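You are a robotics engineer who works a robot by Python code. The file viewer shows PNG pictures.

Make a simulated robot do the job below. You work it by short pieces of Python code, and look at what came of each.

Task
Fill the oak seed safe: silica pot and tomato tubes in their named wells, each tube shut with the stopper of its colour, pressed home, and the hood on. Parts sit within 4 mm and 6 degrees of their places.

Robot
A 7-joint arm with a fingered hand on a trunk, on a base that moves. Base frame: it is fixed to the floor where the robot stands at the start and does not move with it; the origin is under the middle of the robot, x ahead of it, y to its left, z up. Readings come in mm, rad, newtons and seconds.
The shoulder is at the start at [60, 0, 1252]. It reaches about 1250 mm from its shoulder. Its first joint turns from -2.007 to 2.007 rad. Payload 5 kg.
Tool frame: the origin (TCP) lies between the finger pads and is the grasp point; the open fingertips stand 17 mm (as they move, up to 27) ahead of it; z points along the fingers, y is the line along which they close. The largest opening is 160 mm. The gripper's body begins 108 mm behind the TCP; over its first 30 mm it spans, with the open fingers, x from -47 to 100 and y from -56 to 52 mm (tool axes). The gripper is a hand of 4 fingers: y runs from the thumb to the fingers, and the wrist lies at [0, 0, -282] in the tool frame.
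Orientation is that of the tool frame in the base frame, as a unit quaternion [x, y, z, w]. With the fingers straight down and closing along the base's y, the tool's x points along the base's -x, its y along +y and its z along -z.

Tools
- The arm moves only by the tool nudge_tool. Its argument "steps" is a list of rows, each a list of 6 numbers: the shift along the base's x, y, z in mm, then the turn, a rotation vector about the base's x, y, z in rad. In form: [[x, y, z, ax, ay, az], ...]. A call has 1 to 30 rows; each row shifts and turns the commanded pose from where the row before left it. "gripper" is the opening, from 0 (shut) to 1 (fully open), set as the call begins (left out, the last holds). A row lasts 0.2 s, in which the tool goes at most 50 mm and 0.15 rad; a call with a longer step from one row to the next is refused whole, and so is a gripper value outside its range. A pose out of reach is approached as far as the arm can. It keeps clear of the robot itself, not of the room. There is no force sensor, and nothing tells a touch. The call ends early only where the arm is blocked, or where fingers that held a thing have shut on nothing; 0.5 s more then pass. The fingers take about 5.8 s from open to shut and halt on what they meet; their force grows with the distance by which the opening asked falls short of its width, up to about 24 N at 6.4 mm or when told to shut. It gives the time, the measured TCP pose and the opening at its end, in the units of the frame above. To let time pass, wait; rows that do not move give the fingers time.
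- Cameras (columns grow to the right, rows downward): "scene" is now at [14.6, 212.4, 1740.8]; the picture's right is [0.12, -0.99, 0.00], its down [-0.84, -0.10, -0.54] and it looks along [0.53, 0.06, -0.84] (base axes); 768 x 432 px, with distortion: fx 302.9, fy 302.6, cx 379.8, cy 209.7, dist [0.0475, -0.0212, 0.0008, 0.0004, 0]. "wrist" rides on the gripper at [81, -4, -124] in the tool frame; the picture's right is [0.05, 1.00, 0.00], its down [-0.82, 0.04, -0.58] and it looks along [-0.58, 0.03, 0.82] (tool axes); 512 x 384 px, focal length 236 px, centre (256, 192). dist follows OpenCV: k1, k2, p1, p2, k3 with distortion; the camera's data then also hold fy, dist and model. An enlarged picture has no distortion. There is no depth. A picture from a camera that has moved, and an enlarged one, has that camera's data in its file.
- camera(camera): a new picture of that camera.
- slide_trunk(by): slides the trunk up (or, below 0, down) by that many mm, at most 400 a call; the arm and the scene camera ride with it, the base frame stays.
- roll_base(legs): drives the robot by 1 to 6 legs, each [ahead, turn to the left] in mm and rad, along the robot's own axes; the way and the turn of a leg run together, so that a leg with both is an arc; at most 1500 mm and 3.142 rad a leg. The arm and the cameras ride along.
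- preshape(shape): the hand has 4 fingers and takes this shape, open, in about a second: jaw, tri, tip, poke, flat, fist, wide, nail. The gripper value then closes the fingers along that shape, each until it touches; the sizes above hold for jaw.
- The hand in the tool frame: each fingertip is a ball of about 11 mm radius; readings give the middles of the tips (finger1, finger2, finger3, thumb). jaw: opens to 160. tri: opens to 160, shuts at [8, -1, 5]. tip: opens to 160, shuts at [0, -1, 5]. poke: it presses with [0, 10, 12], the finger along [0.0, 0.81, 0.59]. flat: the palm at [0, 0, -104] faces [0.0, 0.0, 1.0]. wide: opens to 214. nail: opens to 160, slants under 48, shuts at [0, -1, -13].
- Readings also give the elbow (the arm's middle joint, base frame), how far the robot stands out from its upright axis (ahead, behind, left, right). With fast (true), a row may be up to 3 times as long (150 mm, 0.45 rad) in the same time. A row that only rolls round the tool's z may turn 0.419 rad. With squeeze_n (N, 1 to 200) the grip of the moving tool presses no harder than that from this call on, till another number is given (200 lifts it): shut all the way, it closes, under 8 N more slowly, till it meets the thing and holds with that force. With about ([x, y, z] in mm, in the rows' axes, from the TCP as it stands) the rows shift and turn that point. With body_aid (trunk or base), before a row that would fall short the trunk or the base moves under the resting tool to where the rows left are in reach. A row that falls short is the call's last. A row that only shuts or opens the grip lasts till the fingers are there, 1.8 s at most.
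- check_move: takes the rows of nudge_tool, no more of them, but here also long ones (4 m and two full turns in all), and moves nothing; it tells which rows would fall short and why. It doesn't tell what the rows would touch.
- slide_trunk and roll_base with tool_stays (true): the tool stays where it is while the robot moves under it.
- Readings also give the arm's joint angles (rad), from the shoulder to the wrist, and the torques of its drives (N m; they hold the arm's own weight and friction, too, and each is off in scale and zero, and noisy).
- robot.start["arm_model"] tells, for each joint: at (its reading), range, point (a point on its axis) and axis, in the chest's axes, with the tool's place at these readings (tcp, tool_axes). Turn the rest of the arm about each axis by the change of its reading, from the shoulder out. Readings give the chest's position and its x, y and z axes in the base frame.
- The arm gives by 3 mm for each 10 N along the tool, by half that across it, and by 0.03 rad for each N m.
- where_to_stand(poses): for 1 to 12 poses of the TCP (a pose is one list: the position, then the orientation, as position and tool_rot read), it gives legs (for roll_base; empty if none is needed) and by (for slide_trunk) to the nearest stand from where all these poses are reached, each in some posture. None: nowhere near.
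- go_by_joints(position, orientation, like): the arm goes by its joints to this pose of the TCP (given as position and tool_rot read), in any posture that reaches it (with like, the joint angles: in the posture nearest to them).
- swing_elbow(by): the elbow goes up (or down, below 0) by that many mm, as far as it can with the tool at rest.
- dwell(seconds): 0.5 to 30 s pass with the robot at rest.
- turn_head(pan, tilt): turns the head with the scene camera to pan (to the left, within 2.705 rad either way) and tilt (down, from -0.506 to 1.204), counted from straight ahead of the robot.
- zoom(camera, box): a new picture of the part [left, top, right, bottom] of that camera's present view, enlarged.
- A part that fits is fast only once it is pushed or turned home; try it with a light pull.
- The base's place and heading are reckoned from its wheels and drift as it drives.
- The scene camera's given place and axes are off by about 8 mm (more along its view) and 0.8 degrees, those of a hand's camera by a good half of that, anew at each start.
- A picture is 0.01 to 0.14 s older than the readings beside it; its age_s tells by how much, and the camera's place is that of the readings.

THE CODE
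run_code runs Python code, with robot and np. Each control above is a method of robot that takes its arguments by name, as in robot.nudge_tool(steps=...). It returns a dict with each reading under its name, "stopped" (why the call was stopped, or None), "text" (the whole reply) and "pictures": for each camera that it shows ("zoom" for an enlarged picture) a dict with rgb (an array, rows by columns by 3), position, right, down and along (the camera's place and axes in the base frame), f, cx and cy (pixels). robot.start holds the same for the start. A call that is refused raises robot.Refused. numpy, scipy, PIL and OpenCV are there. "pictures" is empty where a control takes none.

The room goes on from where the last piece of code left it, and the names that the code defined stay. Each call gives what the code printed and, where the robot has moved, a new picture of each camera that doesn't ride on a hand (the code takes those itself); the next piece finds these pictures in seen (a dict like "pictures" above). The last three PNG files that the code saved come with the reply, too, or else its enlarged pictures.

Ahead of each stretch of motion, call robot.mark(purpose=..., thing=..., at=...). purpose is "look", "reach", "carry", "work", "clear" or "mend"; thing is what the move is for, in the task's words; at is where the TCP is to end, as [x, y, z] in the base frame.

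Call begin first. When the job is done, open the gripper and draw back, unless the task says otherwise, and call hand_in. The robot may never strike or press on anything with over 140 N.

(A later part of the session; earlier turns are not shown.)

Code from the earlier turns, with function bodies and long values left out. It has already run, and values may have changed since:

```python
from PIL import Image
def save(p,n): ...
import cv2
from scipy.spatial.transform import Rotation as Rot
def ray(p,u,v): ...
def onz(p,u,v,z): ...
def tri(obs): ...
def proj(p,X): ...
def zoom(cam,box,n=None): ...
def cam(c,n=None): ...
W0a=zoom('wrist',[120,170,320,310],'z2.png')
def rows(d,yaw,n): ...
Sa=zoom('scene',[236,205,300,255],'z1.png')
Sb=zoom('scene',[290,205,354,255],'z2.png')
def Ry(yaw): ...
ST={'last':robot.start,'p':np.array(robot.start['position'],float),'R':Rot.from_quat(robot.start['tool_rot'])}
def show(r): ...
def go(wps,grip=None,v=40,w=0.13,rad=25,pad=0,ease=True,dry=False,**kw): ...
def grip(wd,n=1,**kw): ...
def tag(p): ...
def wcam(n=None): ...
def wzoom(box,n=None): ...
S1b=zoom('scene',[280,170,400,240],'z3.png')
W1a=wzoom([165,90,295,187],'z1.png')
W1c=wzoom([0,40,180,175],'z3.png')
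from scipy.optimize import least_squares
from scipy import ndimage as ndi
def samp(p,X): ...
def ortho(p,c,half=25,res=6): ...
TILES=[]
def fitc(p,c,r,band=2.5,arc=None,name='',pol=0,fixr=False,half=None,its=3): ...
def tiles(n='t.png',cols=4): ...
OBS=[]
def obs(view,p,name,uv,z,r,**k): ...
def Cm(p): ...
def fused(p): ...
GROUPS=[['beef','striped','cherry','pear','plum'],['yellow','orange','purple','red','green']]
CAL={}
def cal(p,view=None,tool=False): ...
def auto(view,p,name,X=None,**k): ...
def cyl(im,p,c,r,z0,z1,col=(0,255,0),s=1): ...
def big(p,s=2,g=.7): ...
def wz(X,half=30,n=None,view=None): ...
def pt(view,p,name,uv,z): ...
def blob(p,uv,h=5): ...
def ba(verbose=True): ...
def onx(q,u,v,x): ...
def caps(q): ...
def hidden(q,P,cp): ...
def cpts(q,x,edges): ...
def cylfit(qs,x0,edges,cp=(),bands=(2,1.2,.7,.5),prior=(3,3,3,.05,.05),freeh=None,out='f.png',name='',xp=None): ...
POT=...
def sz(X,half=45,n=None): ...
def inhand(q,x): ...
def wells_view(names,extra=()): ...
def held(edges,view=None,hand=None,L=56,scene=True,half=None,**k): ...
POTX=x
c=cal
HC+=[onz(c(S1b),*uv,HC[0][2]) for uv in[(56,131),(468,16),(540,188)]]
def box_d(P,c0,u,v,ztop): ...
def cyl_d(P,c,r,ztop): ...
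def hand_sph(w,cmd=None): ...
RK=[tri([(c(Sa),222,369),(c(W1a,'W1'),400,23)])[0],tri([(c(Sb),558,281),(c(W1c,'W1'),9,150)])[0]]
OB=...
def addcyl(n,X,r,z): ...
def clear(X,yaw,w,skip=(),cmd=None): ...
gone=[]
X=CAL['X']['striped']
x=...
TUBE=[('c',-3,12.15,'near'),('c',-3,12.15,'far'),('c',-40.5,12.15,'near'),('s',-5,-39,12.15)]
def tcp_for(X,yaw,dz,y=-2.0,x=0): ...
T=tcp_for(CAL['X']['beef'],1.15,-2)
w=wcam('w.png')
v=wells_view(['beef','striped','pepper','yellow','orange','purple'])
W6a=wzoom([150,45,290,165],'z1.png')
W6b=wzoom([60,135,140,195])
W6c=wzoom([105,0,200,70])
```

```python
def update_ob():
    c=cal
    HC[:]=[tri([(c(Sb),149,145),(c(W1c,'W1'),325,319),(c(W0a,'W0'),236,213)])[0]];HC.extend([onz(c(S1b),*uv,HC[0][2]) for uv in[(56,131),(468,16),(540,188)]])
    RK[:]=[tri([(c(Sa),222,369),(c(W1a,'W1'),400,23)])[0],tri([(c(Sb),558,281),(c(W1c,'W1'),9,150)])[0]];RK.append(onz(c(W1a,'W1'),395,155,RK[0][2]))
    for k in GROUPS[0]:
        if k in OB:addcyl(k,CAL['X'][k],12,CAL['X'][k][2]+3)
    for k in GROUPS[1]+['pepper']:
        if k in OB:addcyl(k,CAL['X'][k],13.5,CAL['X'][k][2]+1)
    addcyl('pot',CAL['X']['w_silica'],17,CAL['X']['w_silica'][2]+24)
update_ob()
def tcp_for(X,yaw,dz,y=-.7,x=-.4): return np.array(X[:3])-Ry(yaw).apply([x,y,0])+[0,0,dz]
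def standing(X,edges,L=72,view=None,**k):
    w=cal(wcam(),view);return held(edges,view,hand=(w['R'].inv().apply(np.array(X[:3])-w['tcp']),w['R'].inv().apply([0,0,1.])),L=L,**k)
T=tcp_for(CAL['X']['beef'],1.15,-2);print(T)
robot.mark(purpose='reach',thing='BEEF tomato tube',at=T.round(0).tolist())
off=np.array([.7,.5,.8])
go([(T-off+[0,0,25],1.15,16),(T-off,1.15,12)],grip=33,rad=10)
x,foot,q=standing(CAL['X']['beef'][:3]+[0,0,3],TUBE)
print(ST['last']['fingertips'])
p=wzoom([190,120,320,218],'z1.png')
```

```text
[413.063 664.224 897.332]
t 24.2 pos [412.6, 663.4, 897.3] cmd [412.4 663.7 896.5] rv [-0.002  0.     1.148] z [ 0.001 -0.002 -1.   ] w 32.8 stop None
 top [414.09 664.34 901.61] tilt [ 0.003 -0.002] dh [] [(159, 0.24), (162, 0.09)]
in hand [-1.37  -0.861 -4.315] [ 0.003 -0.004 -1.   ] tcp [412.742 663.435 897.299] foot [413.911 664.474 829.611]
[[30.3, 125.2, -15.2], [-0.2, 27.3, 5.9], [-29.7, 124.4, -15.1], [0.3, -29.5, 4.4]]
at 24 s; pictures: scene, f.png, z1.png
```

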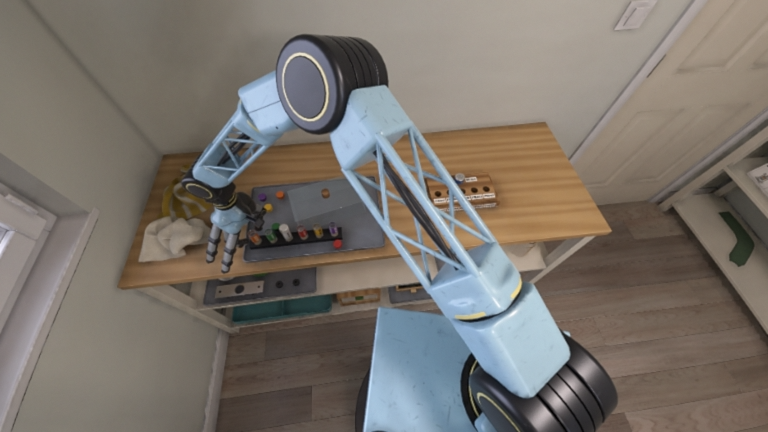

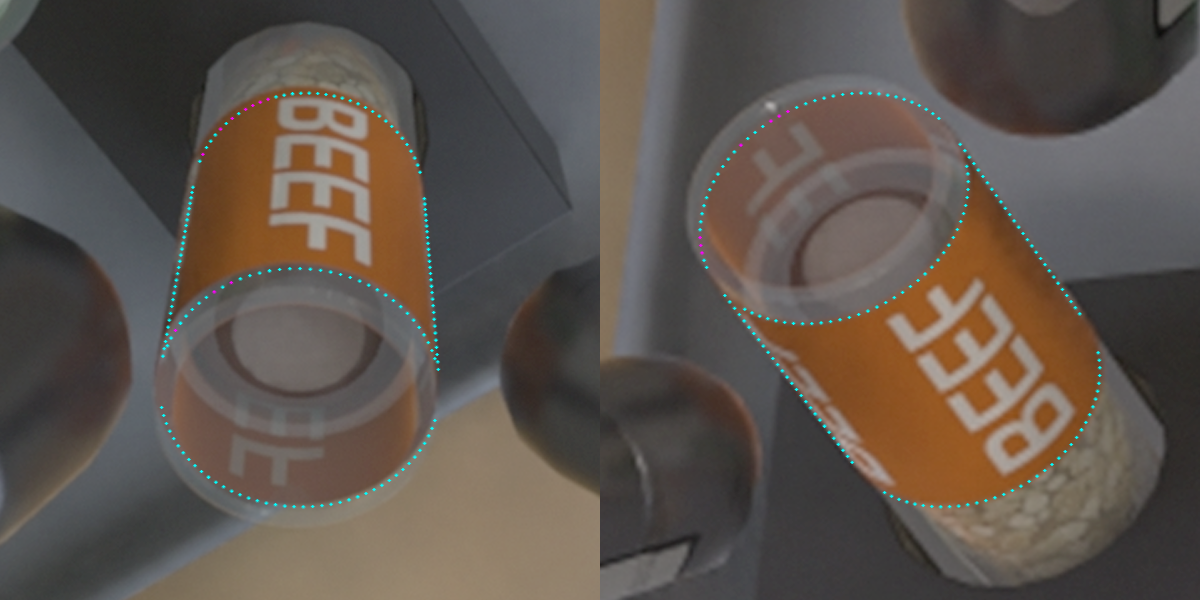

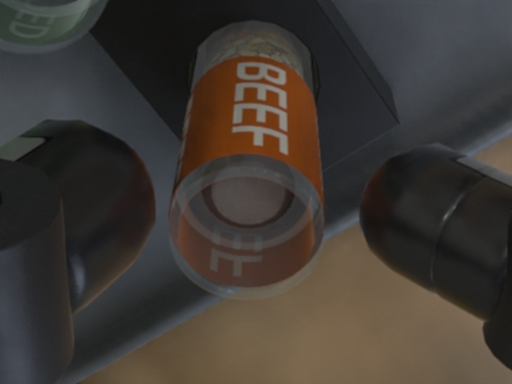

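```python
HAND=inhand(q,x)
grip(13,squeeze_n=10)
x,foot,q=held(TUBE,L=72,scene=False,out='z1.png')
robot.mark(purpose='carry',thing='BEEF tomato tube',at=[685,-2,901])
go([(ST['p']+[0,0,22],None,10),(ST['p']+[0,0,60],None,25)],rad=0)
print(ST['last']['fingertips'])
HAND=inhand(q,x)
x,foot,q=held(TUBE,L=72)
p=wzoom([205,105,305,205]);Image.fromarray(big(p)).save('z2.png');Bw=p
Bs=sz(foot+[0,0,30],50,'z3.png')
```

```text
t 25.6 pos [412.3, 663.3, 897.4] cmd [412.4 663.7 896.5] rv [-0.002  0.     1.15 ] z [ 0.001 -0.002 -1.   ] w 20.0 stop None
[[30.1, 111.5, -4.4], [0.1, 19.7, 5.4], [-30.1, 111.9, -3.2], [-0.5, -21.0, 4.7]]
 top [411.31 664.24 904.32] tilt [-0.04   0.013] dh [] [(127, 0.04)]
in hand [-0.341  1.347 -6.913] [ 0.007  0.04  -0.999] tcp [412.397 663.366 897.407] foot [414.156 663.344 832.38 ]
t 27.0 pos [412.7, 662.8, 956.7] cmd [412.4 663.7 956.5] rv [-0.002  0.     1.15 ] z [ 0.001 -0.002 -1.   ] w 19.7 stop None
[[30.0, 93.2, 4.4], [0.1, 19.7, 5.4], [-29.7, 93.8, 5.6], [-0.5, -21.0, 4.7]]
 top [411.09 662.63 965.69] tilt [-0.028 -0.022] dh [] [(111, 0.16), (103, 0.14)]
in hand [ 0.601  1.379 -8.839] [ 0.034  0.016 -0.999] tcp [412.594 662.598 956.848] foot [413.11  664.247 893.734]
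at 27 s; pictures: scene, f.png, z2.png, z3.png
```

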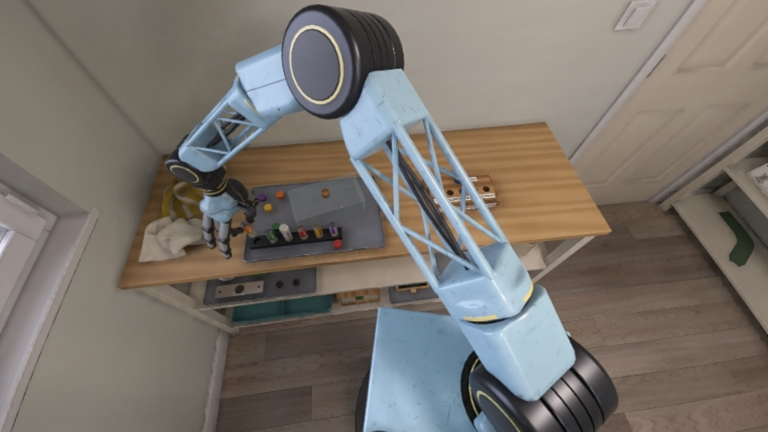

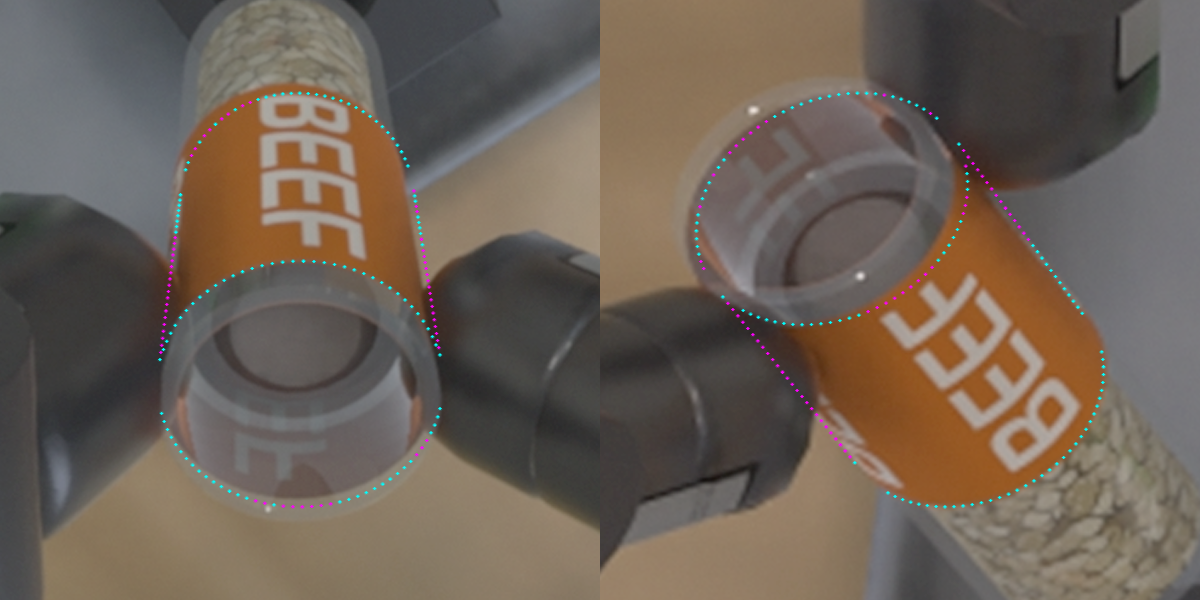

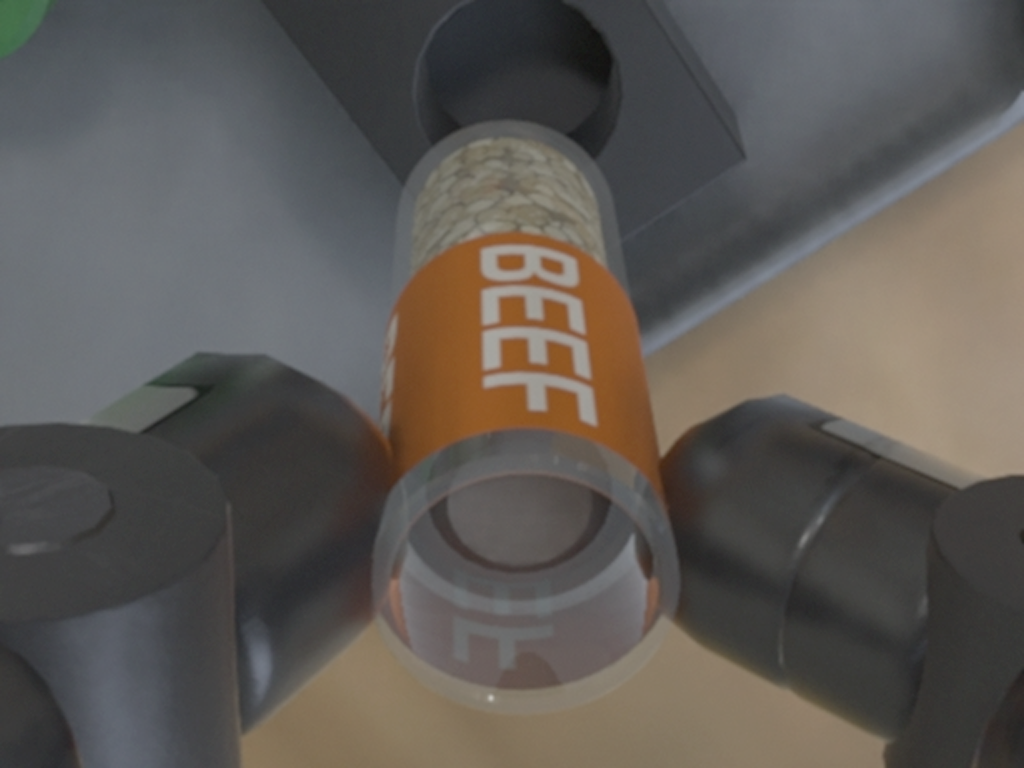

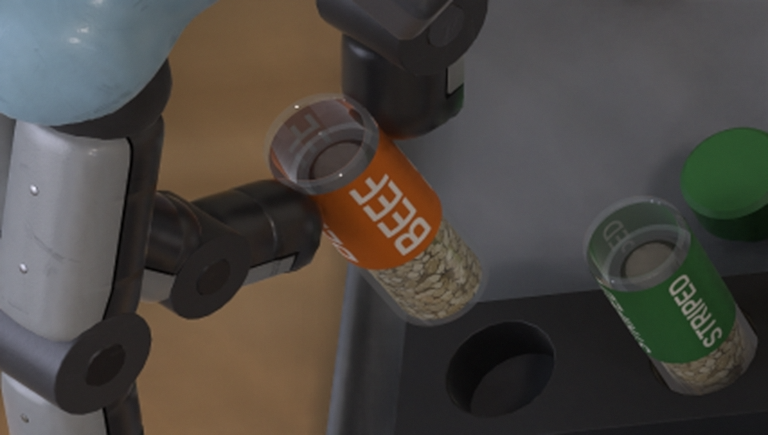

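```python
def cpts(q,x,edges):
    a=np.array([x[3],x[4],1.]);a/=np.linalg.norm(a);v=q['position']-x[:3];e1=v-a*(v@a);dist=np.linalg.norm(e1);e1/=dist;e2=np.cross(a,e1);P=[];T=[];O=[]
    for i,e in enumerate(edges):
        pol=e[4] if len(e)>4 else 0;d=(x[5+i] if len(x)>5 else 0)
        if e[0]=='c':
            th=np.radians({'near':np.arange(-68,69,4),'far':np.arange(100,261,4),'all':np.arange(0,360,4)}[e[3]])[:,None]
            P.append(x[:3]+a*(e[1]+d)+e[2]*(np.cos(th)*e1+np.sin(th)*e2));T.append(-np.sin(th)*e1+np.cos(th)*e2);O.append(a*pol+0*th)
        else:
            t=np.arccos(min(.9,e[3]/dist));hs=np.linspace(e[1],e[2],max(4,int(abs(e[2]-e[1])/1.2)))[:,None]
            for sg in(1,-1):
                u=np.cos(t)*e1+sg*np.sin(t)*e2;P.append(x[:3]+a*hs+(e[3]+d)*u);T.append(a+0*hs);O.append(u*pol+0*hs)
    return np.vstack(P),np.vstack(T),np.vstack(O)
COL={'beef':(200,100,25),'striped':(40,110,45),'cherry':(170,30,30),'pear':(200,155,20),'plum':(100,45,130)}
SOF={'beef':'orange','striped':'green','cherry':'red','pear':'yellow','plum':'purple'};COL.update({SOF[k]:COL[k] for k in SOF});CUR=['beef']
def cylfit(qs,x0,edges,cp=(),bands=(2,1.2,.7,.5),prior=(3,3,3,.05,.05),freeh=None,out='f.png',name='',xp=None):
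    x=np.r_[np.array(x0,float),np.zeros(len(edges)) if freeh is not None else []];x00=x.copy();pr=np.r_[prior,freeh if freeh is not None else []]
    if xp is not None:x00[:5]=xp
    hue=np.sqrt(np.array(COL[CUR[0]],float));hue-=hue.mean();hue/=np.linalg.norm(hue)
    for band in bands:
        M=[]
        for q in qs:
            P,T,O=cpts(q,x,edges);uv=proj(q,P);t=proj(q,P+T*.1)-uv;t/=np.linalg.norm(t,axis=1)[:,None];n=t[:,::-1]*[1,-1]
            pol=np.sign(((proj(q,P+O*.1)-uv)*n).sum(1))*(np.abs(O).sum(1)>0)
            sc=q['f']/((x[:3]-q['position'])@q['along']);ds=np.linspace(-band-.5,band+.5,81);S=uv[:,None]+n[:,None]*(ds*sc)[None,:,None]
            H,W=q['rgb'].shape[:2];ok=~hidden(q,P,cp)&(uv[:,0]>4)&(uv[:,0]<W-4)&(uv[:,1]>4)&(uv[:,1]<H-4)
            im=cv2.GaussianBlur(np.sqrt(np.asarray(q['rgb'],np.float32)+4),(0,0),1.0)
            V=np.stack([ndi.map_coordinates(im[...,k],[S[...,1]-.5,S[...,0]-.5],order=1,mode='nearest') for k in range(3)],-1)
            D=ndi.gaussian_filter1d(V,max(1,.6/sc/(ds[1]-ds[0])),axis=1,order=1,mode='nearest')/((ds[1]-ds[0])*sc)
            G=np.where(pol[:,None]==0,np.linalg.norm(D,axis=2),(-pol[:,None]*(D@hue)).clip(0)*1.5)
            pk=(G>=np.roll(G,1,1))&(G>=np.roll(G,-1,1))&(np.abs(ds)<=band);Gs=G*pk*np.exp(-.5*(ds/band)**2);k=Gs.argmax(1);g=Gs.max(1)
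            M.append((q,S[np.arange(len(k)),k],n,ok*np.clip(g/.15,0,1)*(.5 if q['position'][2]>1600 else 1),sc))
        def res(x):
            o=[]
            for q,tg,n,w,sc in M:
                e=((proj(q,cpts(q,x,edges)[0])-tg)*n).sum(1)/sc;s=max(.15,band/4)
                o.append(w*np.sign(e)*np.sqrt(np.log1p((e/s)**2))*s/.25)
            return np.r_[np.concatenate(o),(x-x00)/pr]
        x=least_squares(res,x,x_scale=np.r_[1,1,1,.02,.02,np.ones(len(x)-5)]).x
    ims=[];rms=[]
    for q,tg,n,w,sc in M:
        uv=proj(q,cpts(q,x,edges)[0]);e=((uv-tg)*n).sum(1)/sc;rms.append((int((w>0).sum()),round(float(np.median(np.abs(e[w>0]))),2) if (w>0).any() else None))
        lo=uv.min(0);hi=uv.max(0);m=(lo+hi)/2;s=600/((hi-lo).max()*1.45)
        im=cv2.warpAffine(np.asarray(q['rgb']).astype(np.uint8),np.array([[s,0,300-.5+s*(.5-m[0])],[0,s,300-.5+s*(.5-m[1])]]),(600,600),flags=cv2.INTER_CUBIC);im=(255*(im/255.)**.7).astype(np.uint8)
        for u,ww in zip((uv-m)*s+299.5,w):cv2.circle(im,(int(u[0]*16),int(u[1]*16)),14,(0,255,255) if ww>0 else(255,0,255),-1,cv2.LINE_AA,4)
        ims.append(im)
    if out:Image.fromarray(np.hstack(ims)).save(out)
    print(name,'top',x[:3].round(2),'tilt',x[3:5].round(4),'dh',x[5:].round(2),rms);return x
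TUBE=[('c',-3,12.15,'near',1),('c',-40.5,12.15,'near',-1),('s',-5,-39,12.15,1),('c',0,12,'far')]
q=cal(Bw);x=cylfit([q,cal(Bs)],[411.4,663.6,963.3,-.035,.012],TUBE,caps(q),freeh=[.01,.01,.01,2],out=None)
TUBE2=TUBE+[('s',-44,-68,12.),('s',-44,-66,10.2),('c',-72,12,'near'),('c',-70,10.2,'near')]
x=cylfit([q,cal(Bs)],x[:5],TUBE2,caps(q),freeh=[.01,.3,.05,2,.3,.5,3,3],bands=(1,.7,.5,.4))
print(inhand(q,x))
```

```text
top [411.56 663.35 963.87] tilt [-0.035  0.011] dh [ 0.    0.   -0.   -2.84] [(127, 0.03), (56, 0.33)]
 top [411.28 662.83 965.03] tilt [-0.036  0.009] dh [-0.    0.14 -0.03  0.11 -0.13 -0.09  0.56 -1.22] [(265, 0.02), (119, 0.22)]
(array([ 0.334,  1.285, -8.183]), array([ 0.007,  0.036, -0.999]))
at 27 s; pictures: f.png
```

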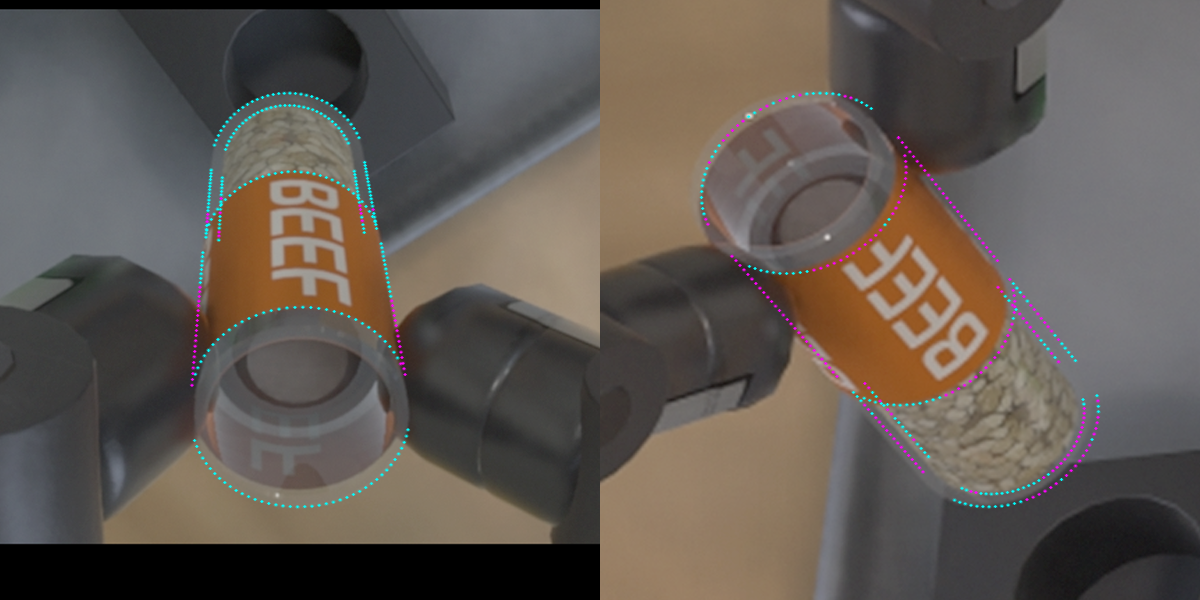

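```python
TUBE=[('c',-3.05,12.25,'near',1),('c',-40.85,12.25,'near',-1),('s',-5,-39,12.25,1),('c',0,12.05,'far')]
TUBE2=TUBE+[('s',-44,-68,12.),('s',-44,-66,10.22),('c',-72.1,12.05,'near')]
x=cylfit([q],x[:5]+[.25,.6,-1.1,0,0],TUBE2,caps(q),bands=(1,.7,.5,.4),out=None);HAND=inhand(q,x);print(HAND)
def upright(hand,yaw):
    R=Ry(yaw);a=R.apply(hand[1]);c=np.cross(a,[0,0,1.]);return Rot.from_rotvec(c)*R
def tcp_place(hand,R,foot,L): return np.array(foot)+[0,0,L]-R.apply(hand[0])
del OB['beef']
W=CAL['X']['w_beef'][:3];R=upright(HAND,1.1);T=tcp_place(HAND,R,W+[0,0,6],72);print(T,clear(W+[0,0,33],1.1,33,cmd=0))
off=np.array([.8,.8,.5]);RB=Rot.from_rotvec([.004,.002,0])
robot.mark(purpose='carry',thing='BEEF tomato tube',at=(T-[0,0,38]).round(0).tolist())
go([(ST['p']*[1,1,0]+[0,0,1012],None),([T[0],T[1],1005],RB*R,45),(T-off,None,25)],rad=35)
w=wcam('w.png')
def tubecap(hand,L=72,r=12.5):
    w=cal(wcam());top=w['tcp']+w['R'].apply(hand[0]);return [(top,top-w['R'].apply(hand[1])*L,r)]
v=wells_view(['w_cherry','w_plum','w_pear','w_striped'],tubecap(HAND));tiles(cols=5);ba(['w_beef'])
x,foot,q=held(TUBE2,v,L=72);print(CAL['X']['w_beef'][:3]-foot)
x,foot,q=held(TUBE2,v,L=72,scene=False,out=None);print(CAL['X']['w_beef'][:3]-foot)
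```

```text
top [411.48 663.41 964.21] tilt [-0.036  0.01 ] dh [] [(224, 0.05)]
(array([-0.272,  1.343, -7.363]), array([ 0.007,  0.036, -0.999]))
[686.583  -2.844 935.14 ] [(5.2, 'pot'), (240.5, 'hood')]
t 31.9 pos [687.2, -5.0, 935.5] cmd [685.8  -3.6 934.6] rv [0.029 0.021 1.094] z [-0.032  0.014 -0.999] w 19.7 stop None
W07 w_pear [694.28 -50.3  864.12] r 12.66 inl 1.0
W07 w_striped [704.94 -92.92 864.1 ] r 12.66 inl 1.0
cost 20.4 wrist [ -4.9   2.6   0.2  -7.4 -10.2  -4.2] sd [0.7 0.6 1.3 1.9 1.8 1.7] scene [-1.1  1.7  2.4  3.3 -1.6 -5.4] f [ 0.9 -0.2]
W2 [0.1 0.2 0.  0.2 0.1 0.1]
W3 [ 0.  -0.1  0.  -0.  -0.  -0. ]
W4 [ 0.2 -0.3  0.3 -0.5 -0.2 -0. ]
w_beef [686.2   -2.07 863.84  12.66] [0.6 0.6 1.5]
 top [686.65  -3.03 942.38] tilt [-0.002 -0.003] dh [] [(226, 0.07), (56, 0.18)]
in hand [-0.808  1.286 -6.537] [ 0.007  0.036 -0.999] tcp [687.203  -4.252 935.805] foot [686.811  -2.808 870.381]
[-0.61   0.739 -6.54 ]
 top [686.54  -3.26 942.83] tilt [-0.003 -0.004] dh [] [(225, 0.06)]
in hand [-0.552  1.293 -6.983] [ 0.009  0.036 -0.999] tcp [687.203  -4.252 935.805] foot [686.749  -2.963 870.828]
[-0.549  0.894 -6.988]
at 32 s; pictures: scene, w.png, t.png, f.png
```

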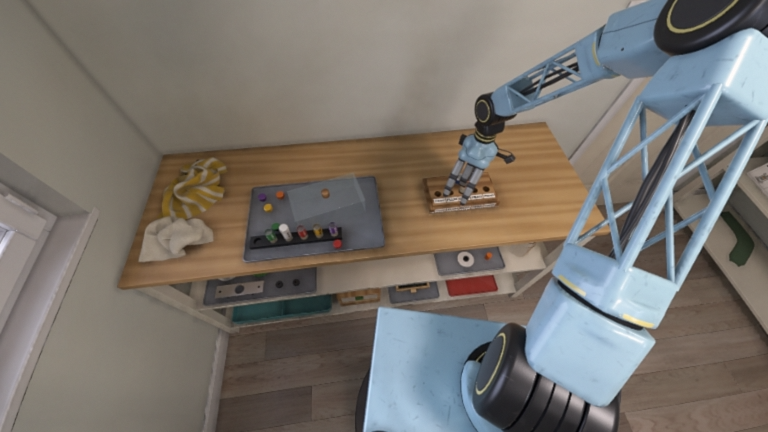

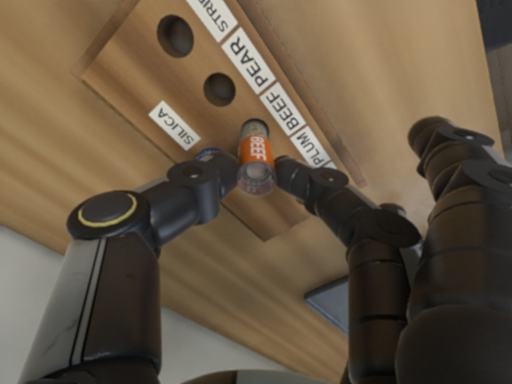

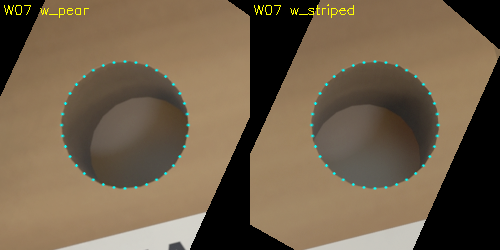

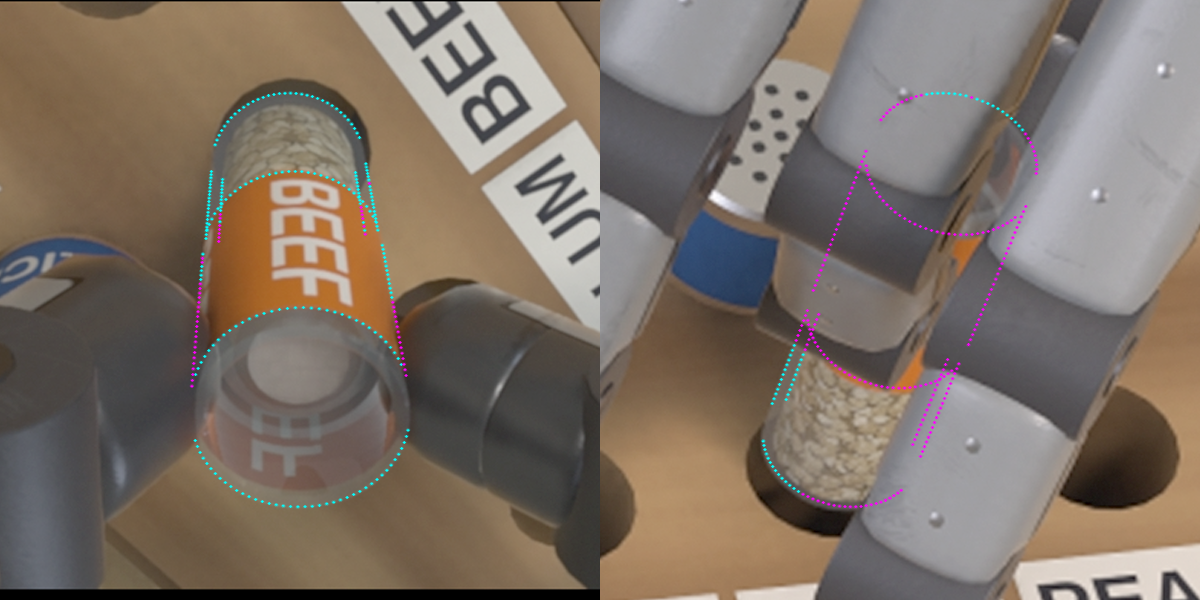

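```python
import io,contextlib
def locate(names,extra=()):
    with contextlib.redirect_stdout(io.StringIO()): v=wells_view(names,extra)
    O=[o for o in OBS if o[0]==v];OBS[:]=[o for o in OBS if o[0]!=v];LT=TILES[:];TILES.clear()
    if not O: print('no landmarks');return None
    t,R=fused(O[0][1]);fs=1+CAL['x'][12]/1000
    def res(e):
        Rr=Rot.from_rotvec(e[3:]/1000)*R;o=t+e[:3]+Rr.apply(CAL['tw']);M=(Rr*CAL['Rw']).as_matrix();out=[e/[.6,.6,.6,1.5,1.5,1.5]]
        for _,p,n,c,r in O:
            d=Cm(p).T@(c-p['position']);a=r/np.linalg.norm(d);d=d*[1,1,fs];d/=np.linalg.norm(d);X=CAL['X'][n];q=M.T@(X[:3]-o);L=np.linalg.norm(q)
            out.append(np.r_[(q-d*L)/.15,(a*L/fs-X[3])/.06])
        return np.concatenate(out)
    s=least_squares(res,np.zeros(6),loss='soft_l1',f_scale=2);e=s.x;CAL['pose'][v]=(t+e[:3],Rot.from_rotvec(e[3:]/1000)*R)
    print('located by',[o[2] for o in O],e.round(1),'cost',round(s.cost,1));return v
EMPTY=['w_cherry','w_plum','w_pear','w_striped']
def measure_tube(k,edges=None,out='f.png'):
    global HAND
    v=locate(EMPTY,tubecap(HAND)+PLACED);x,foot,q=held(edges or TUBE2,v,L=72,scene=False,out=out);h0=HAND;HAND=inhand(q,x)
    d=CAL['X']['w_'+k][:3]-foot;print('to well',d.round(2));return d,HAND[0]-h0[0]
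PLACED=[]
def insert(k,d):
    if d[2]<-3.2:
        go([(ST['p']+d+[0,0,1.6],None,4)]);d,sl=measure_tube(k)
    if np.linalg.norm(d[:2])>1.3: print('off');return
    p0=ST['p']+d*[1,1,0]
    go([(p0+[0,0,-.4],None,2),(p0+[0,0,d[2]-5],None,3)],rad=0);d,sl=measure_tube(k,TUBE+[('s',-44,-60,12.)])
    if abs(sl[2])>1.2 or d[2]<3: print('not in',sl);return
    go([(ST['p']+[d[0]*.5,d[1]*.5,d[2]-31.7],None,9)]);d,sl=measure_tube(k,TUBE[:1]+TUBE[2:])
    return d
HAND=inhand(q,x)
insert('beef',np.array([-.58,.82,-6.8]))
```

```text
t 32.7 pos [686.2, -3.5, 930.4] cmd [685.2  -2.8 929.4] rv [0.029 0.021 1.094] z [-0.032  0.014 -0.999] w 19.7 stop None
located by ['w_pear', 'w_striped'] [ 0.3  0.4 -0.1  0.1 -0.1  0.4] cost 0.6
 top [685.78  -2.39 938.11] tilt [-0.     0.012] dh [] [(230, 0.13)]
in hand [-0.331  1.259 -7.417] [-0.007  0.04  -0.999] tcp [686.508  -3.166 930.657] foot [685.8    -3.246 866.116]
to well [ 0.4   1.18 -2.28]
t 33.8 pos [687.2, -2.8, 922.0] cmd [685.6  -1.6 922.2] rv [0.029 0.021 1.094] z [-0.032  0.014 -0.999] w 19.7 stop None
located by ['w_pear', 'w_striped'] [ 0.5  0.8  0.4  0.1 -0.2  0.5] cost 1.6
 top [686.83  -0.56 930.27] tilt [0.002 0.014] dh [] [(154, 0.06)]
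in hand [-0.613  1.3   -7.086] [-0.009  0.039 -0.999] tcp [687.472  -1.61  923.149] foot [686.657  -1.542 858.281]
to well [-0.46 -0.53  5.56]
t 34.8 pos [686.3, -2.3, 899.5] cmd [685.4  -1.9 896. ] rv [0.029 0.021 1.097] z [-0.032  0.013 -0.999] w 19.7 stop None
located by ['w_cherry', 'w_pear', 'w_striped'] [ 0.8  0.3 -0.4 -0.4 -0.3  0.1] cost 1.6
 top [686.79   0.18 906.07] tilt [ 0.001 -0.012] dh [] [(88, 0.03)]
in hand [-1.394  1.55  -6.917] [ 0.014  0.029 -0.999] tcp [687.307  -1.682 899.106] foot [686.757   1.042 834.073]
to well [-0.56 -3.11 29.77]
at 35 s; pictures: scene, f.png
```

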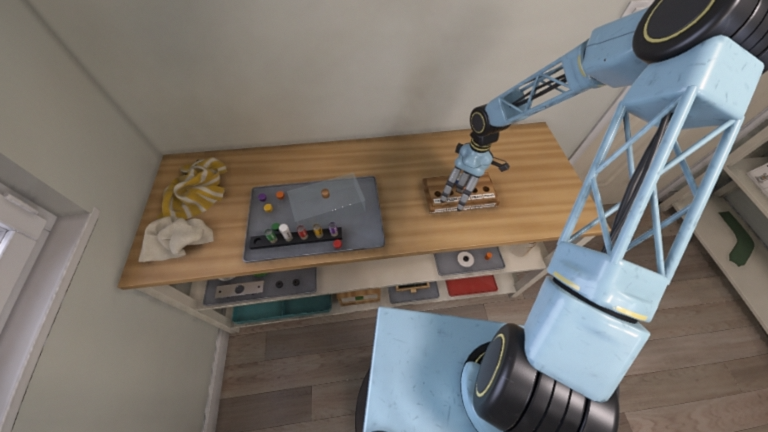

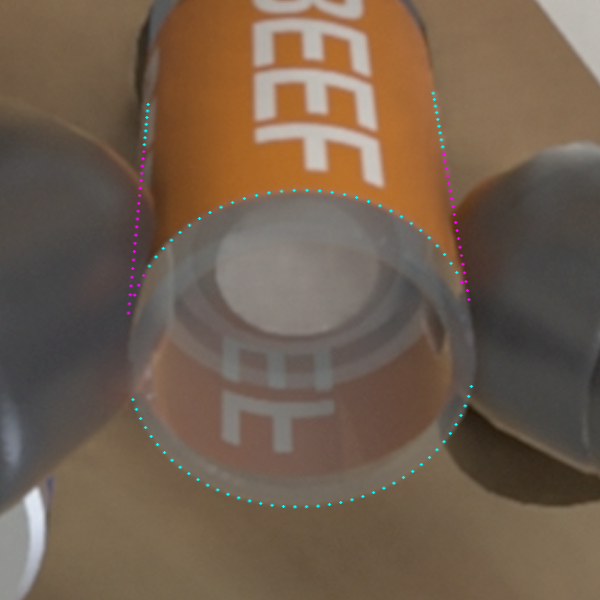

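```python
robot.mark(purpose='clear',thing='BEEF tomato tube',at=[685,-2,950])
grip(33)
d,sl=measure_tube('beef',TUBE)
p=wzoom([205,105,305,205]);Image.fromarray(big(p)).save('z2.png')
```

```text
t 36.3 pos [687.0, -0.7, 896.2] cmd [685.4  -1.9 896. ] rv [0.029 0.023 1.095] z [-0.033  0.012 -0.999] w 34.7 stop None
[[30.2, 124.4, -13.6], [-0.4, 26.6, 5.5], [-29.9, 123.1, -12.8], [-0.8, -29.3, 3.9]]
located by ['w_cherry', 'w_pear', 'w_striped'] [ 0.4 -0.3  0.1 -0.3 -0.1  1.1] cost 1.0
 top [685.68  -1.99 906.98] tilt [-0.007 -0.005] dh [] [(159, 0.07)]
in hand [  1.468   1.593 -10.567] [ 0.013  0.039 -0.999] tcp [687.408  -1.289 896.358] foot [686.161  -1.614 834.986]
to well [ 0.04 -0.46 28.85]
at 36 s; pictures: scene, f.png, z2.png
```

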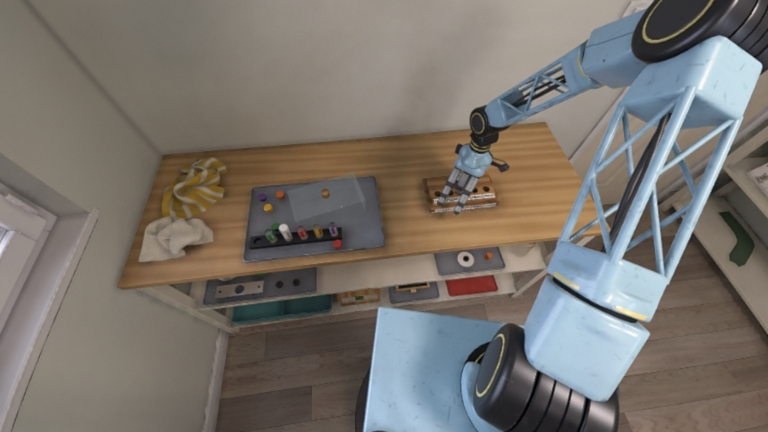

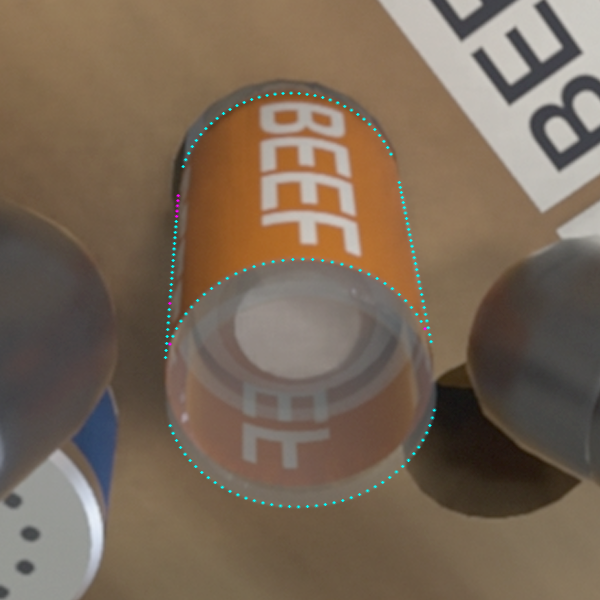

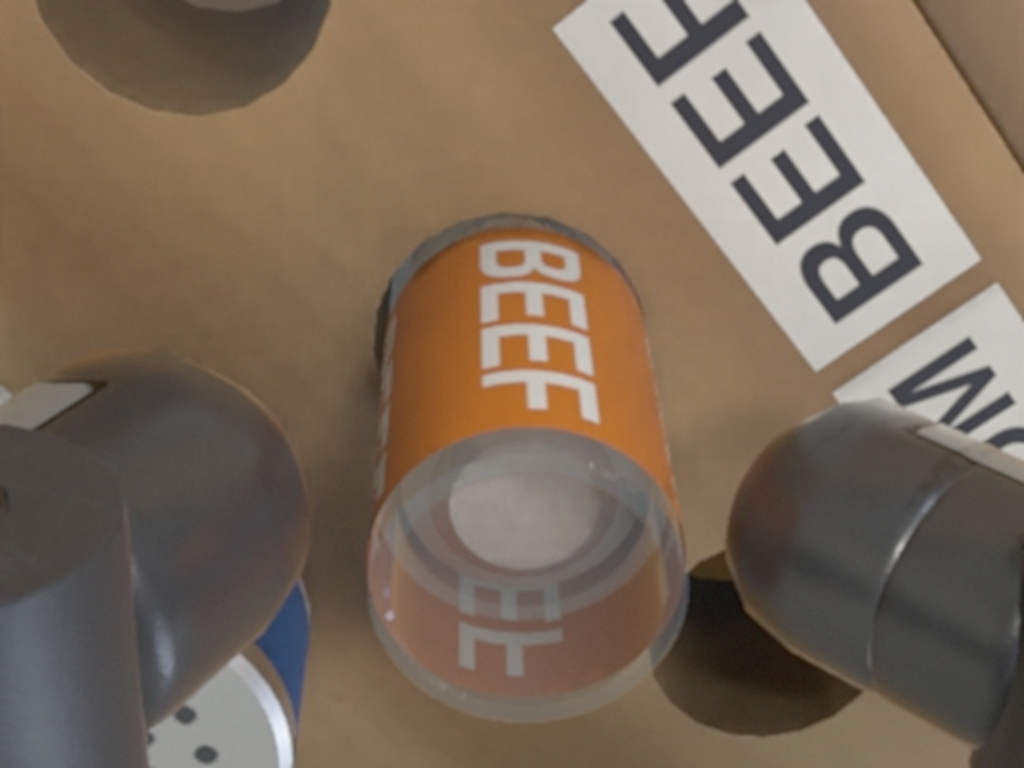

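```python
for o in OBS:
    if o[0] in('W05','W07') and o[2] in('w_beef','w_pear'):
        X=CAL['X'][o[2]];q=cal(o[1],o[0]);az=np.degrees(np.arctan2(*(X[:2]-q['position'][:2])[::-1]))
        cc,rr=fitc(q,X[:3]-[0,0,30],12.66,arc=[(az-55,az+55)],band=1.5,fixr=True,name=o[2]);k=np.linalg.norm(X[:2]-q['position'][:2])/np.linalg.norm(cc[:2]-q['position'][:2]);print('depth',X[2]-(q['position'][2]+(cc[2]-q['position'][2])*k))
tiles()
TOP={}
def placed(k):
    X=CAL['X']['w_'+k][:3]+[0,0,42.5];TOP[k]=X;addcyl('p_'+k,X,12,X[2]);PLACED.append((X,X-[0,0,42],12.5))
    if 'w_'+k in EMPTY:EMPTY.remove('w_'+k)
placed('beef')
def reach_tube(k,yaw,wd=33,hover=18):
    global HAND
    CUR[0]=k;X=CAL['X'][k][:3]+[0,0,3];T=tcp_for(X,yaw,-5,y=1.0,x=-.2);print(clear(X-[0,0,5],yaw,wd,[k],0))
    robot.mark(purpose='reach',thing=k.upper()+' tomato tube',at=T.round(0).tolist())
    go([(ST['p']*[1,1,0]+[0,0,975],None),([T[0],T[1],975],yaw,46),(T+[0,0,hover+6],yaw,25)],grip=wd,rad=35)
    x,foot,q=standing(X,TUBE,scene=False,prior=(3,3,.3,.01,.01));return tcp_for(x,yaw,-5,y=1.0,x=-.2)-q['tcp']
d=reach_tube('striped',1.15);print(d)
```

```text
w_beef [686.02  -2.18 833.84] r 12.66 inl 1.0
depth 31.47862258696614
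w_pear [696.57 -44.45 833.85] r 12.66 inl 1.0
depth 31.732448145776516
w_pear [696.65 -44.96 833.85] r 12.66 inl 1.0
depth 31.243689637365378
[(13.0, 'pepper'), (32.3, 'green')]
t 40.8 pos [429.9, 616.2, 922.5] cmd [427.4 615.3 920.9] rv [-0.002 -0.004  1.148] z [ 0.004  0.    -1.   ] w 34.7 stop None
 top [425.78 615.47 902.1 ] tilt [-0.002 -0.005] dh [] [(167, 0.06)]
in hand [ 2.068  3.249 20.443] [ 0.005 -0.002 -1.   ] tcp [429.534 616.039 922.556] foot [425.95  615.806 830.104]
[ -2.927  -1.159 -25.453]
at 41 s; pictures: scene, t.png, f.png
```

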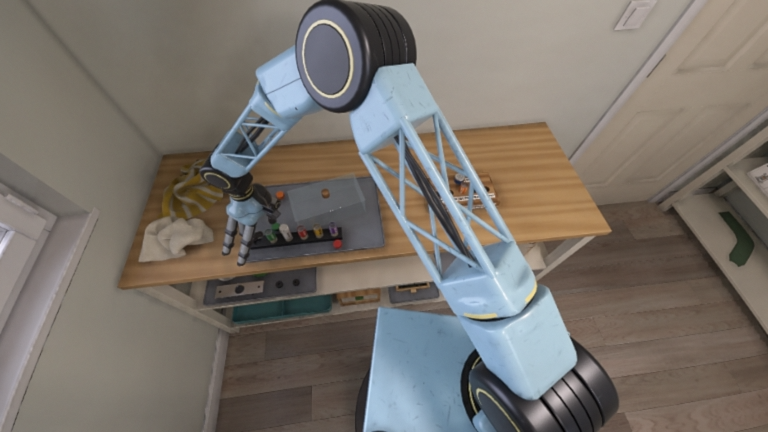

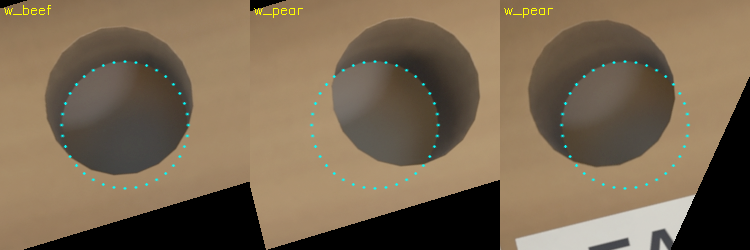

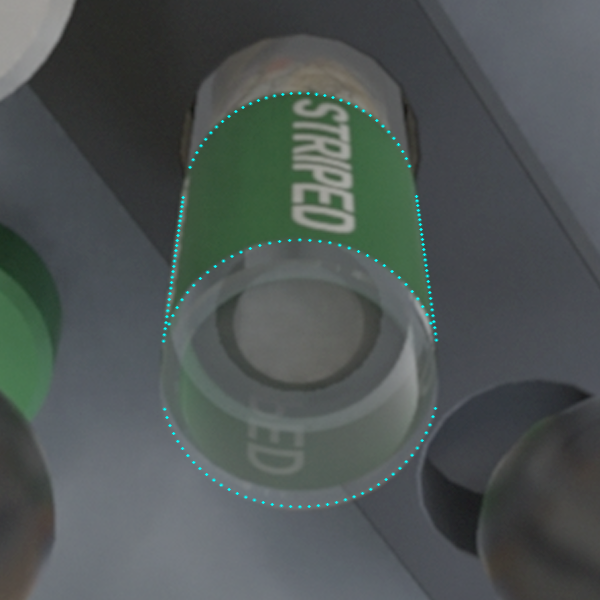

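```python
def pick_tube(k,d):
    global HAND
    go([(ST['p']+d*[1,1,0]-[0,0,5],None,8),(ST['p']+d+[0,0,1],None,12)],rad=4)
    x,foot,q=standing(CAL['X'][k][:3]+[0,0,4],TUBE,scene=False,prior=(3,3,.5,.01,.01),out='z1.png');HAND=inhand(q,x)
    if abs(HAND[0][0])>2.2 or abs(HAND[0][1]-1)>2.2: print('off');return False
    grip(13,squeeze_n=10)
    if not 18<ST['last']['gripper_width']<25: return False
    robot.mark(purpose='carry',thing=k.upper()+' tomato tube',at=(CAL['X']['w_'+k][:3]+[0,0,36]).round(0).tolist())
    go([(ST['p']+[0,0,22],None,11),(ST['p']+[0,0,60],None,25)],rad=0);del OB[k]
    HAND=(np.array([HAND[0][0],1.2,-6.5]),HAND[1])
    x,foot,q=held(TUBE,L=72,scene=False,out=None);HAND=inhand(q,x)
    x,foot,q=held(TUBE2,L=72,scene=False,bands=(1,.7,.5,.4));HAND=inhand(q,x);return True
pick_tube('striped',d+[.5,0,0])
```

```text
t 41.9 pos [427.3, 614.3, 897.8] cmd [424.9 614.2 896.4] rv [-0.002 -0.004  1.148] z [ 0.004  0.    -1.   ] w 34.7 stop None
 top [425.96 614.82 902.72] tilt [-0.005 -0.007] dh [] [(165, 0.08)]
in hand [ 0.135  1.58  -4.686] [ 0.007 -0.002 -1.   ] tcp [427.473 614.294 898.037] foot [426.352 615.327 830.719]
t 43.1 pos [427.7, 614.3, 897.6] cmd [424.9 614.2 896.4] rv [-0.002 -0.006  1.148] z [ 0.006  0.002 -1.   ] w 22.8 stop None
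[[30.8, 111.4, -4.0], [0.0, 19.1, 5.8], [-30.2, 111.1, -4.8], [-0.1, -21.6, 3.6]]
t 44.6 pos [425.8, 613.7, 956.9] cmd [424.9 614.2 956.4] rv [-0.002 -0.006  1.148] z [ 0.006  0.002 -1.   ] w 22.8 stop None
 top [424.5  613.73 963.92] tilt [-0.005 -0.013] dh [] [(135, 0.05)]
in hand [ 0.787  0.766 -6.491] [ 0.011 -0.004 -1.   ] tcp [425.548 614.141 957.434] foot [424.836 614.65  891.926]
 top [424.5  613.76 963.9 ] tilt [-0.004 -0.008] dh [] [(234, 0.06)]
in hand [ 0.762  0.777 -6.468] [ 0.006 -0.003 -1.   ] tcp [425.548 614.141 957.434] foot [424.826 614.361 891.9  ]
at 45 s; pictures: scene, z1.png, f.png
```

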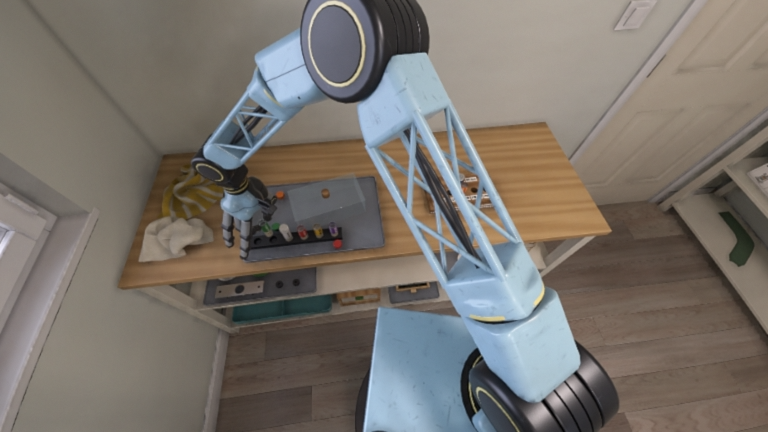

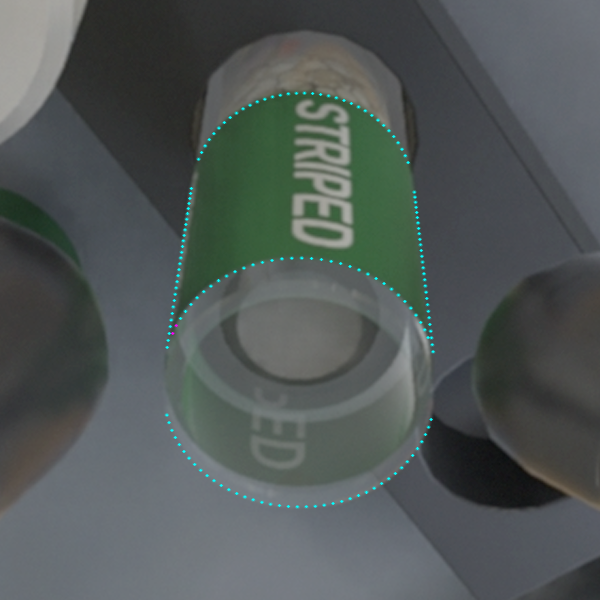

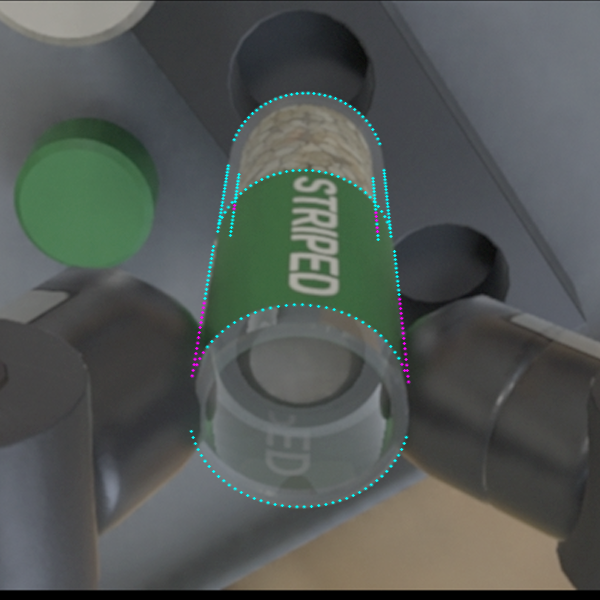

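```python
def measure_tube(k,edges=None,out='f.png',rim=True):
    global HAND
    v=locate([e for e in EMPTY if e!='w_'+k],tubecap(HAND)+PLACED);x,foot,q=held(edges or TUBE2,v,L=72,scene=False,out=out,bands=(1.5,1,.6,.4));h0=HAND;HAND=inhand(q,x)
    W=CAL['X']['w_'+k];d=W[:3]-foot;print('to well',d.round(2))
    if rim:
        az=np.degrees(np.arctan2(*(q['position'][:2]-W[:2])[::-1]))
        cc,_=fitc(cal(wz(W,20,view=v),v),W[:3],W[3],arc=[(az-66,az+66)],pol=1,fixr=True,band=2,name='rim');tiles()
        d2=cc-foot;print('by rim',d2.round(2));d=d2 if v is None else (d+d2)/2
    return d,HAND[0]-h0[0]
def carry_tube(k,yaw):
    W=CAL['X']['w_'+k][:3];R=upright(HAND,yaw);T=tcp_place(HAND,R,W+[0,0,7],72);print(T,clear(W+[0,0,35],yaw,33,cmd=0))
    go([(ST['p']*[1,1,0]+[0,0,1012],None),([T[0],T[1],1005],RB*R,45),(T-[1.2,0,.5],None,25)],rad=30)
    return measure_tube(k)[0]
def insert(k,d):
    if np.linalg.norm(d[:2])>1.0 or d[2]<-7.5:
        go([(ST['p']+d+[0,0,4.3],None,4)]);d,sl=measure_tube(k)
    if np.linalg.norm(d[:2])>1.3: print('off');return False
    p0=ST['p']+d*[1,1,0]
    go([(p0+[0,0,-.6],None,2),(p0+[0,0,d[2]-3],None,3)],rad=0);d,sl=measure_tube(k,TUBE+[('s',-44,-60,12.)],rim=False)
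    if abs(sl[2])>1.3 or d[2]<1: print('not in',sl);return False
    go([(ST['p']+[np.clip(d[0]*.5,-.4,.4),np.clip(d[1]*.5,-.4,.4),d[2]-29.5],None,9)]);d,sl=measure_tube(k,TUBE,rim=False)
    return d[2]>26
d=carry_tube('striped',1.15)
```

```text
[708.454 -87.152 936.373] [(30.0, 'p_beef'), (72.2, 'pot')]
t 49.4 pos [708.5, -86.4, 938.4] cmd [707.3 -87.2 935.9] rv [-0.008  0.002  1.145] z [ 0.003 -0.008 -1.   ] w 22.7 stop None
located by ['w_cherry'] [ 0.2 -0.1 -0.3 -0.4 -0.2 -0.2] cost 0.4
 top [708.18 -86.75 944.23] tilt [-0.002  0.003] dh [] [(229, 0.07)]
in hand [ 0.512  0.707 -6.046] [ 0.005 -0.002 -1.   ] tcp [709.052 -86.626 938.182] foot [708.344 -86.956 872.228]
to well [-0.91 -0.53 -8.38]
rim [707.26 -87.67 863.84] r 12.65 inl 1.0
by rim [-1.08 -0.72 -8.38]
at 49 s; pictures: scene, f.png, t.png
```

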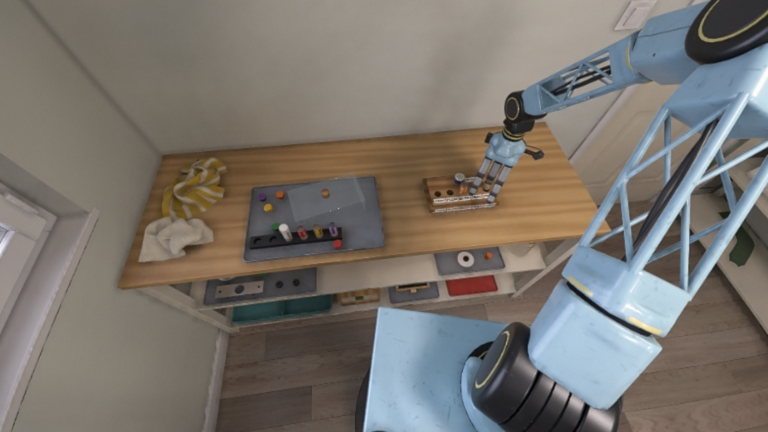

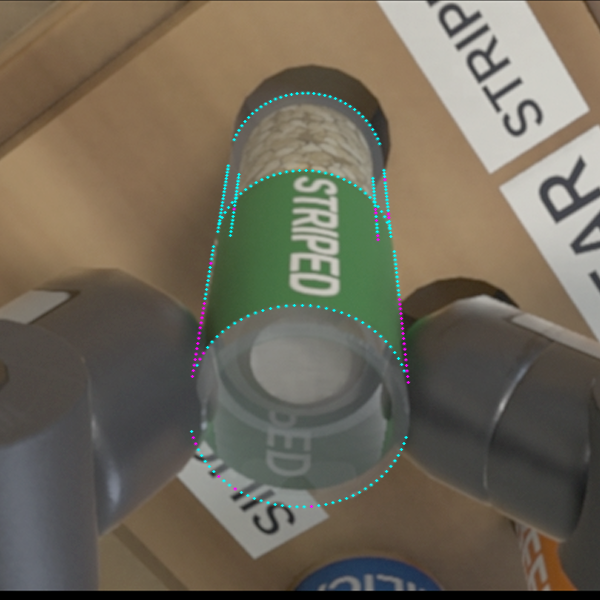

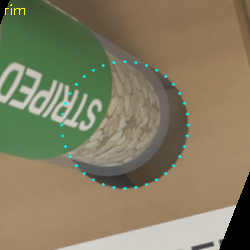

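```python
def release_tube(k):
    robot.mark(purpose='clear',thing=k.upper()+' tomato tube',at=(ST['p']*[1,1,0]+[0,0,950]).round(0).tolist())
    grip(33);d,sl=measure_tube(k,TUBE,rim=False);placed(k);return d
if insert('striped',d): release_tube('striped')
```

```text
t 50.2 pos [706.9, -87.0, 932.7] cmd [706.3 -87.8 931.8] rv [-0.008  0.004  1.143] z [ 0.001 -0.009 -1.   ] w 22.7 stop None
located by ['w_cherry'] [ 0.4  0.   0.2  0.2 -0.1 -0.4] cost 0.5
 top [707.65 -83.34 934.3 ] tilt [0.017 0.06 ] dh [] [(203, 0.06)]
in hand [-3.286  1.118 -1.674] [-0.053  0.005 -0.999] tcp [707.305 -86.81  932.659] foot [706.436 -87.648 862.441]
to well [1.   0.16 1.4 ]
rim [706.93 -87.65 863.84] r 12.65 inl 1.0
by rim [ 0.5 -0.   1.4]
t 50.8 pos [708.9, -87.2, 931.7] cmd [707.  -87.7 930.2] rv [-0.008  0.004  1.143] z [ 0.001 -0.009 -1.   ] w 22.7 stop None
located by ['w_cherry'] [-0.3  0.   0.4  0.4  0.2  0.3] cost 0.7
 top [707.87 -87.51 938.01] tilt [-0.002  0.001] dh [] [(152, 0.06)]
in hand [ 0.492  0.75  -5.958] [ 0.008 -0.001 -1.   ] tcp [708.759 -87.425 932.048] foot [708.046 -87.582 866.007]
to well [-0.61  0.1  -2.16]
not in [ 3.779 -0.368 -4.284]
at 51 s; pictures: scene, t.png, f.png
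```

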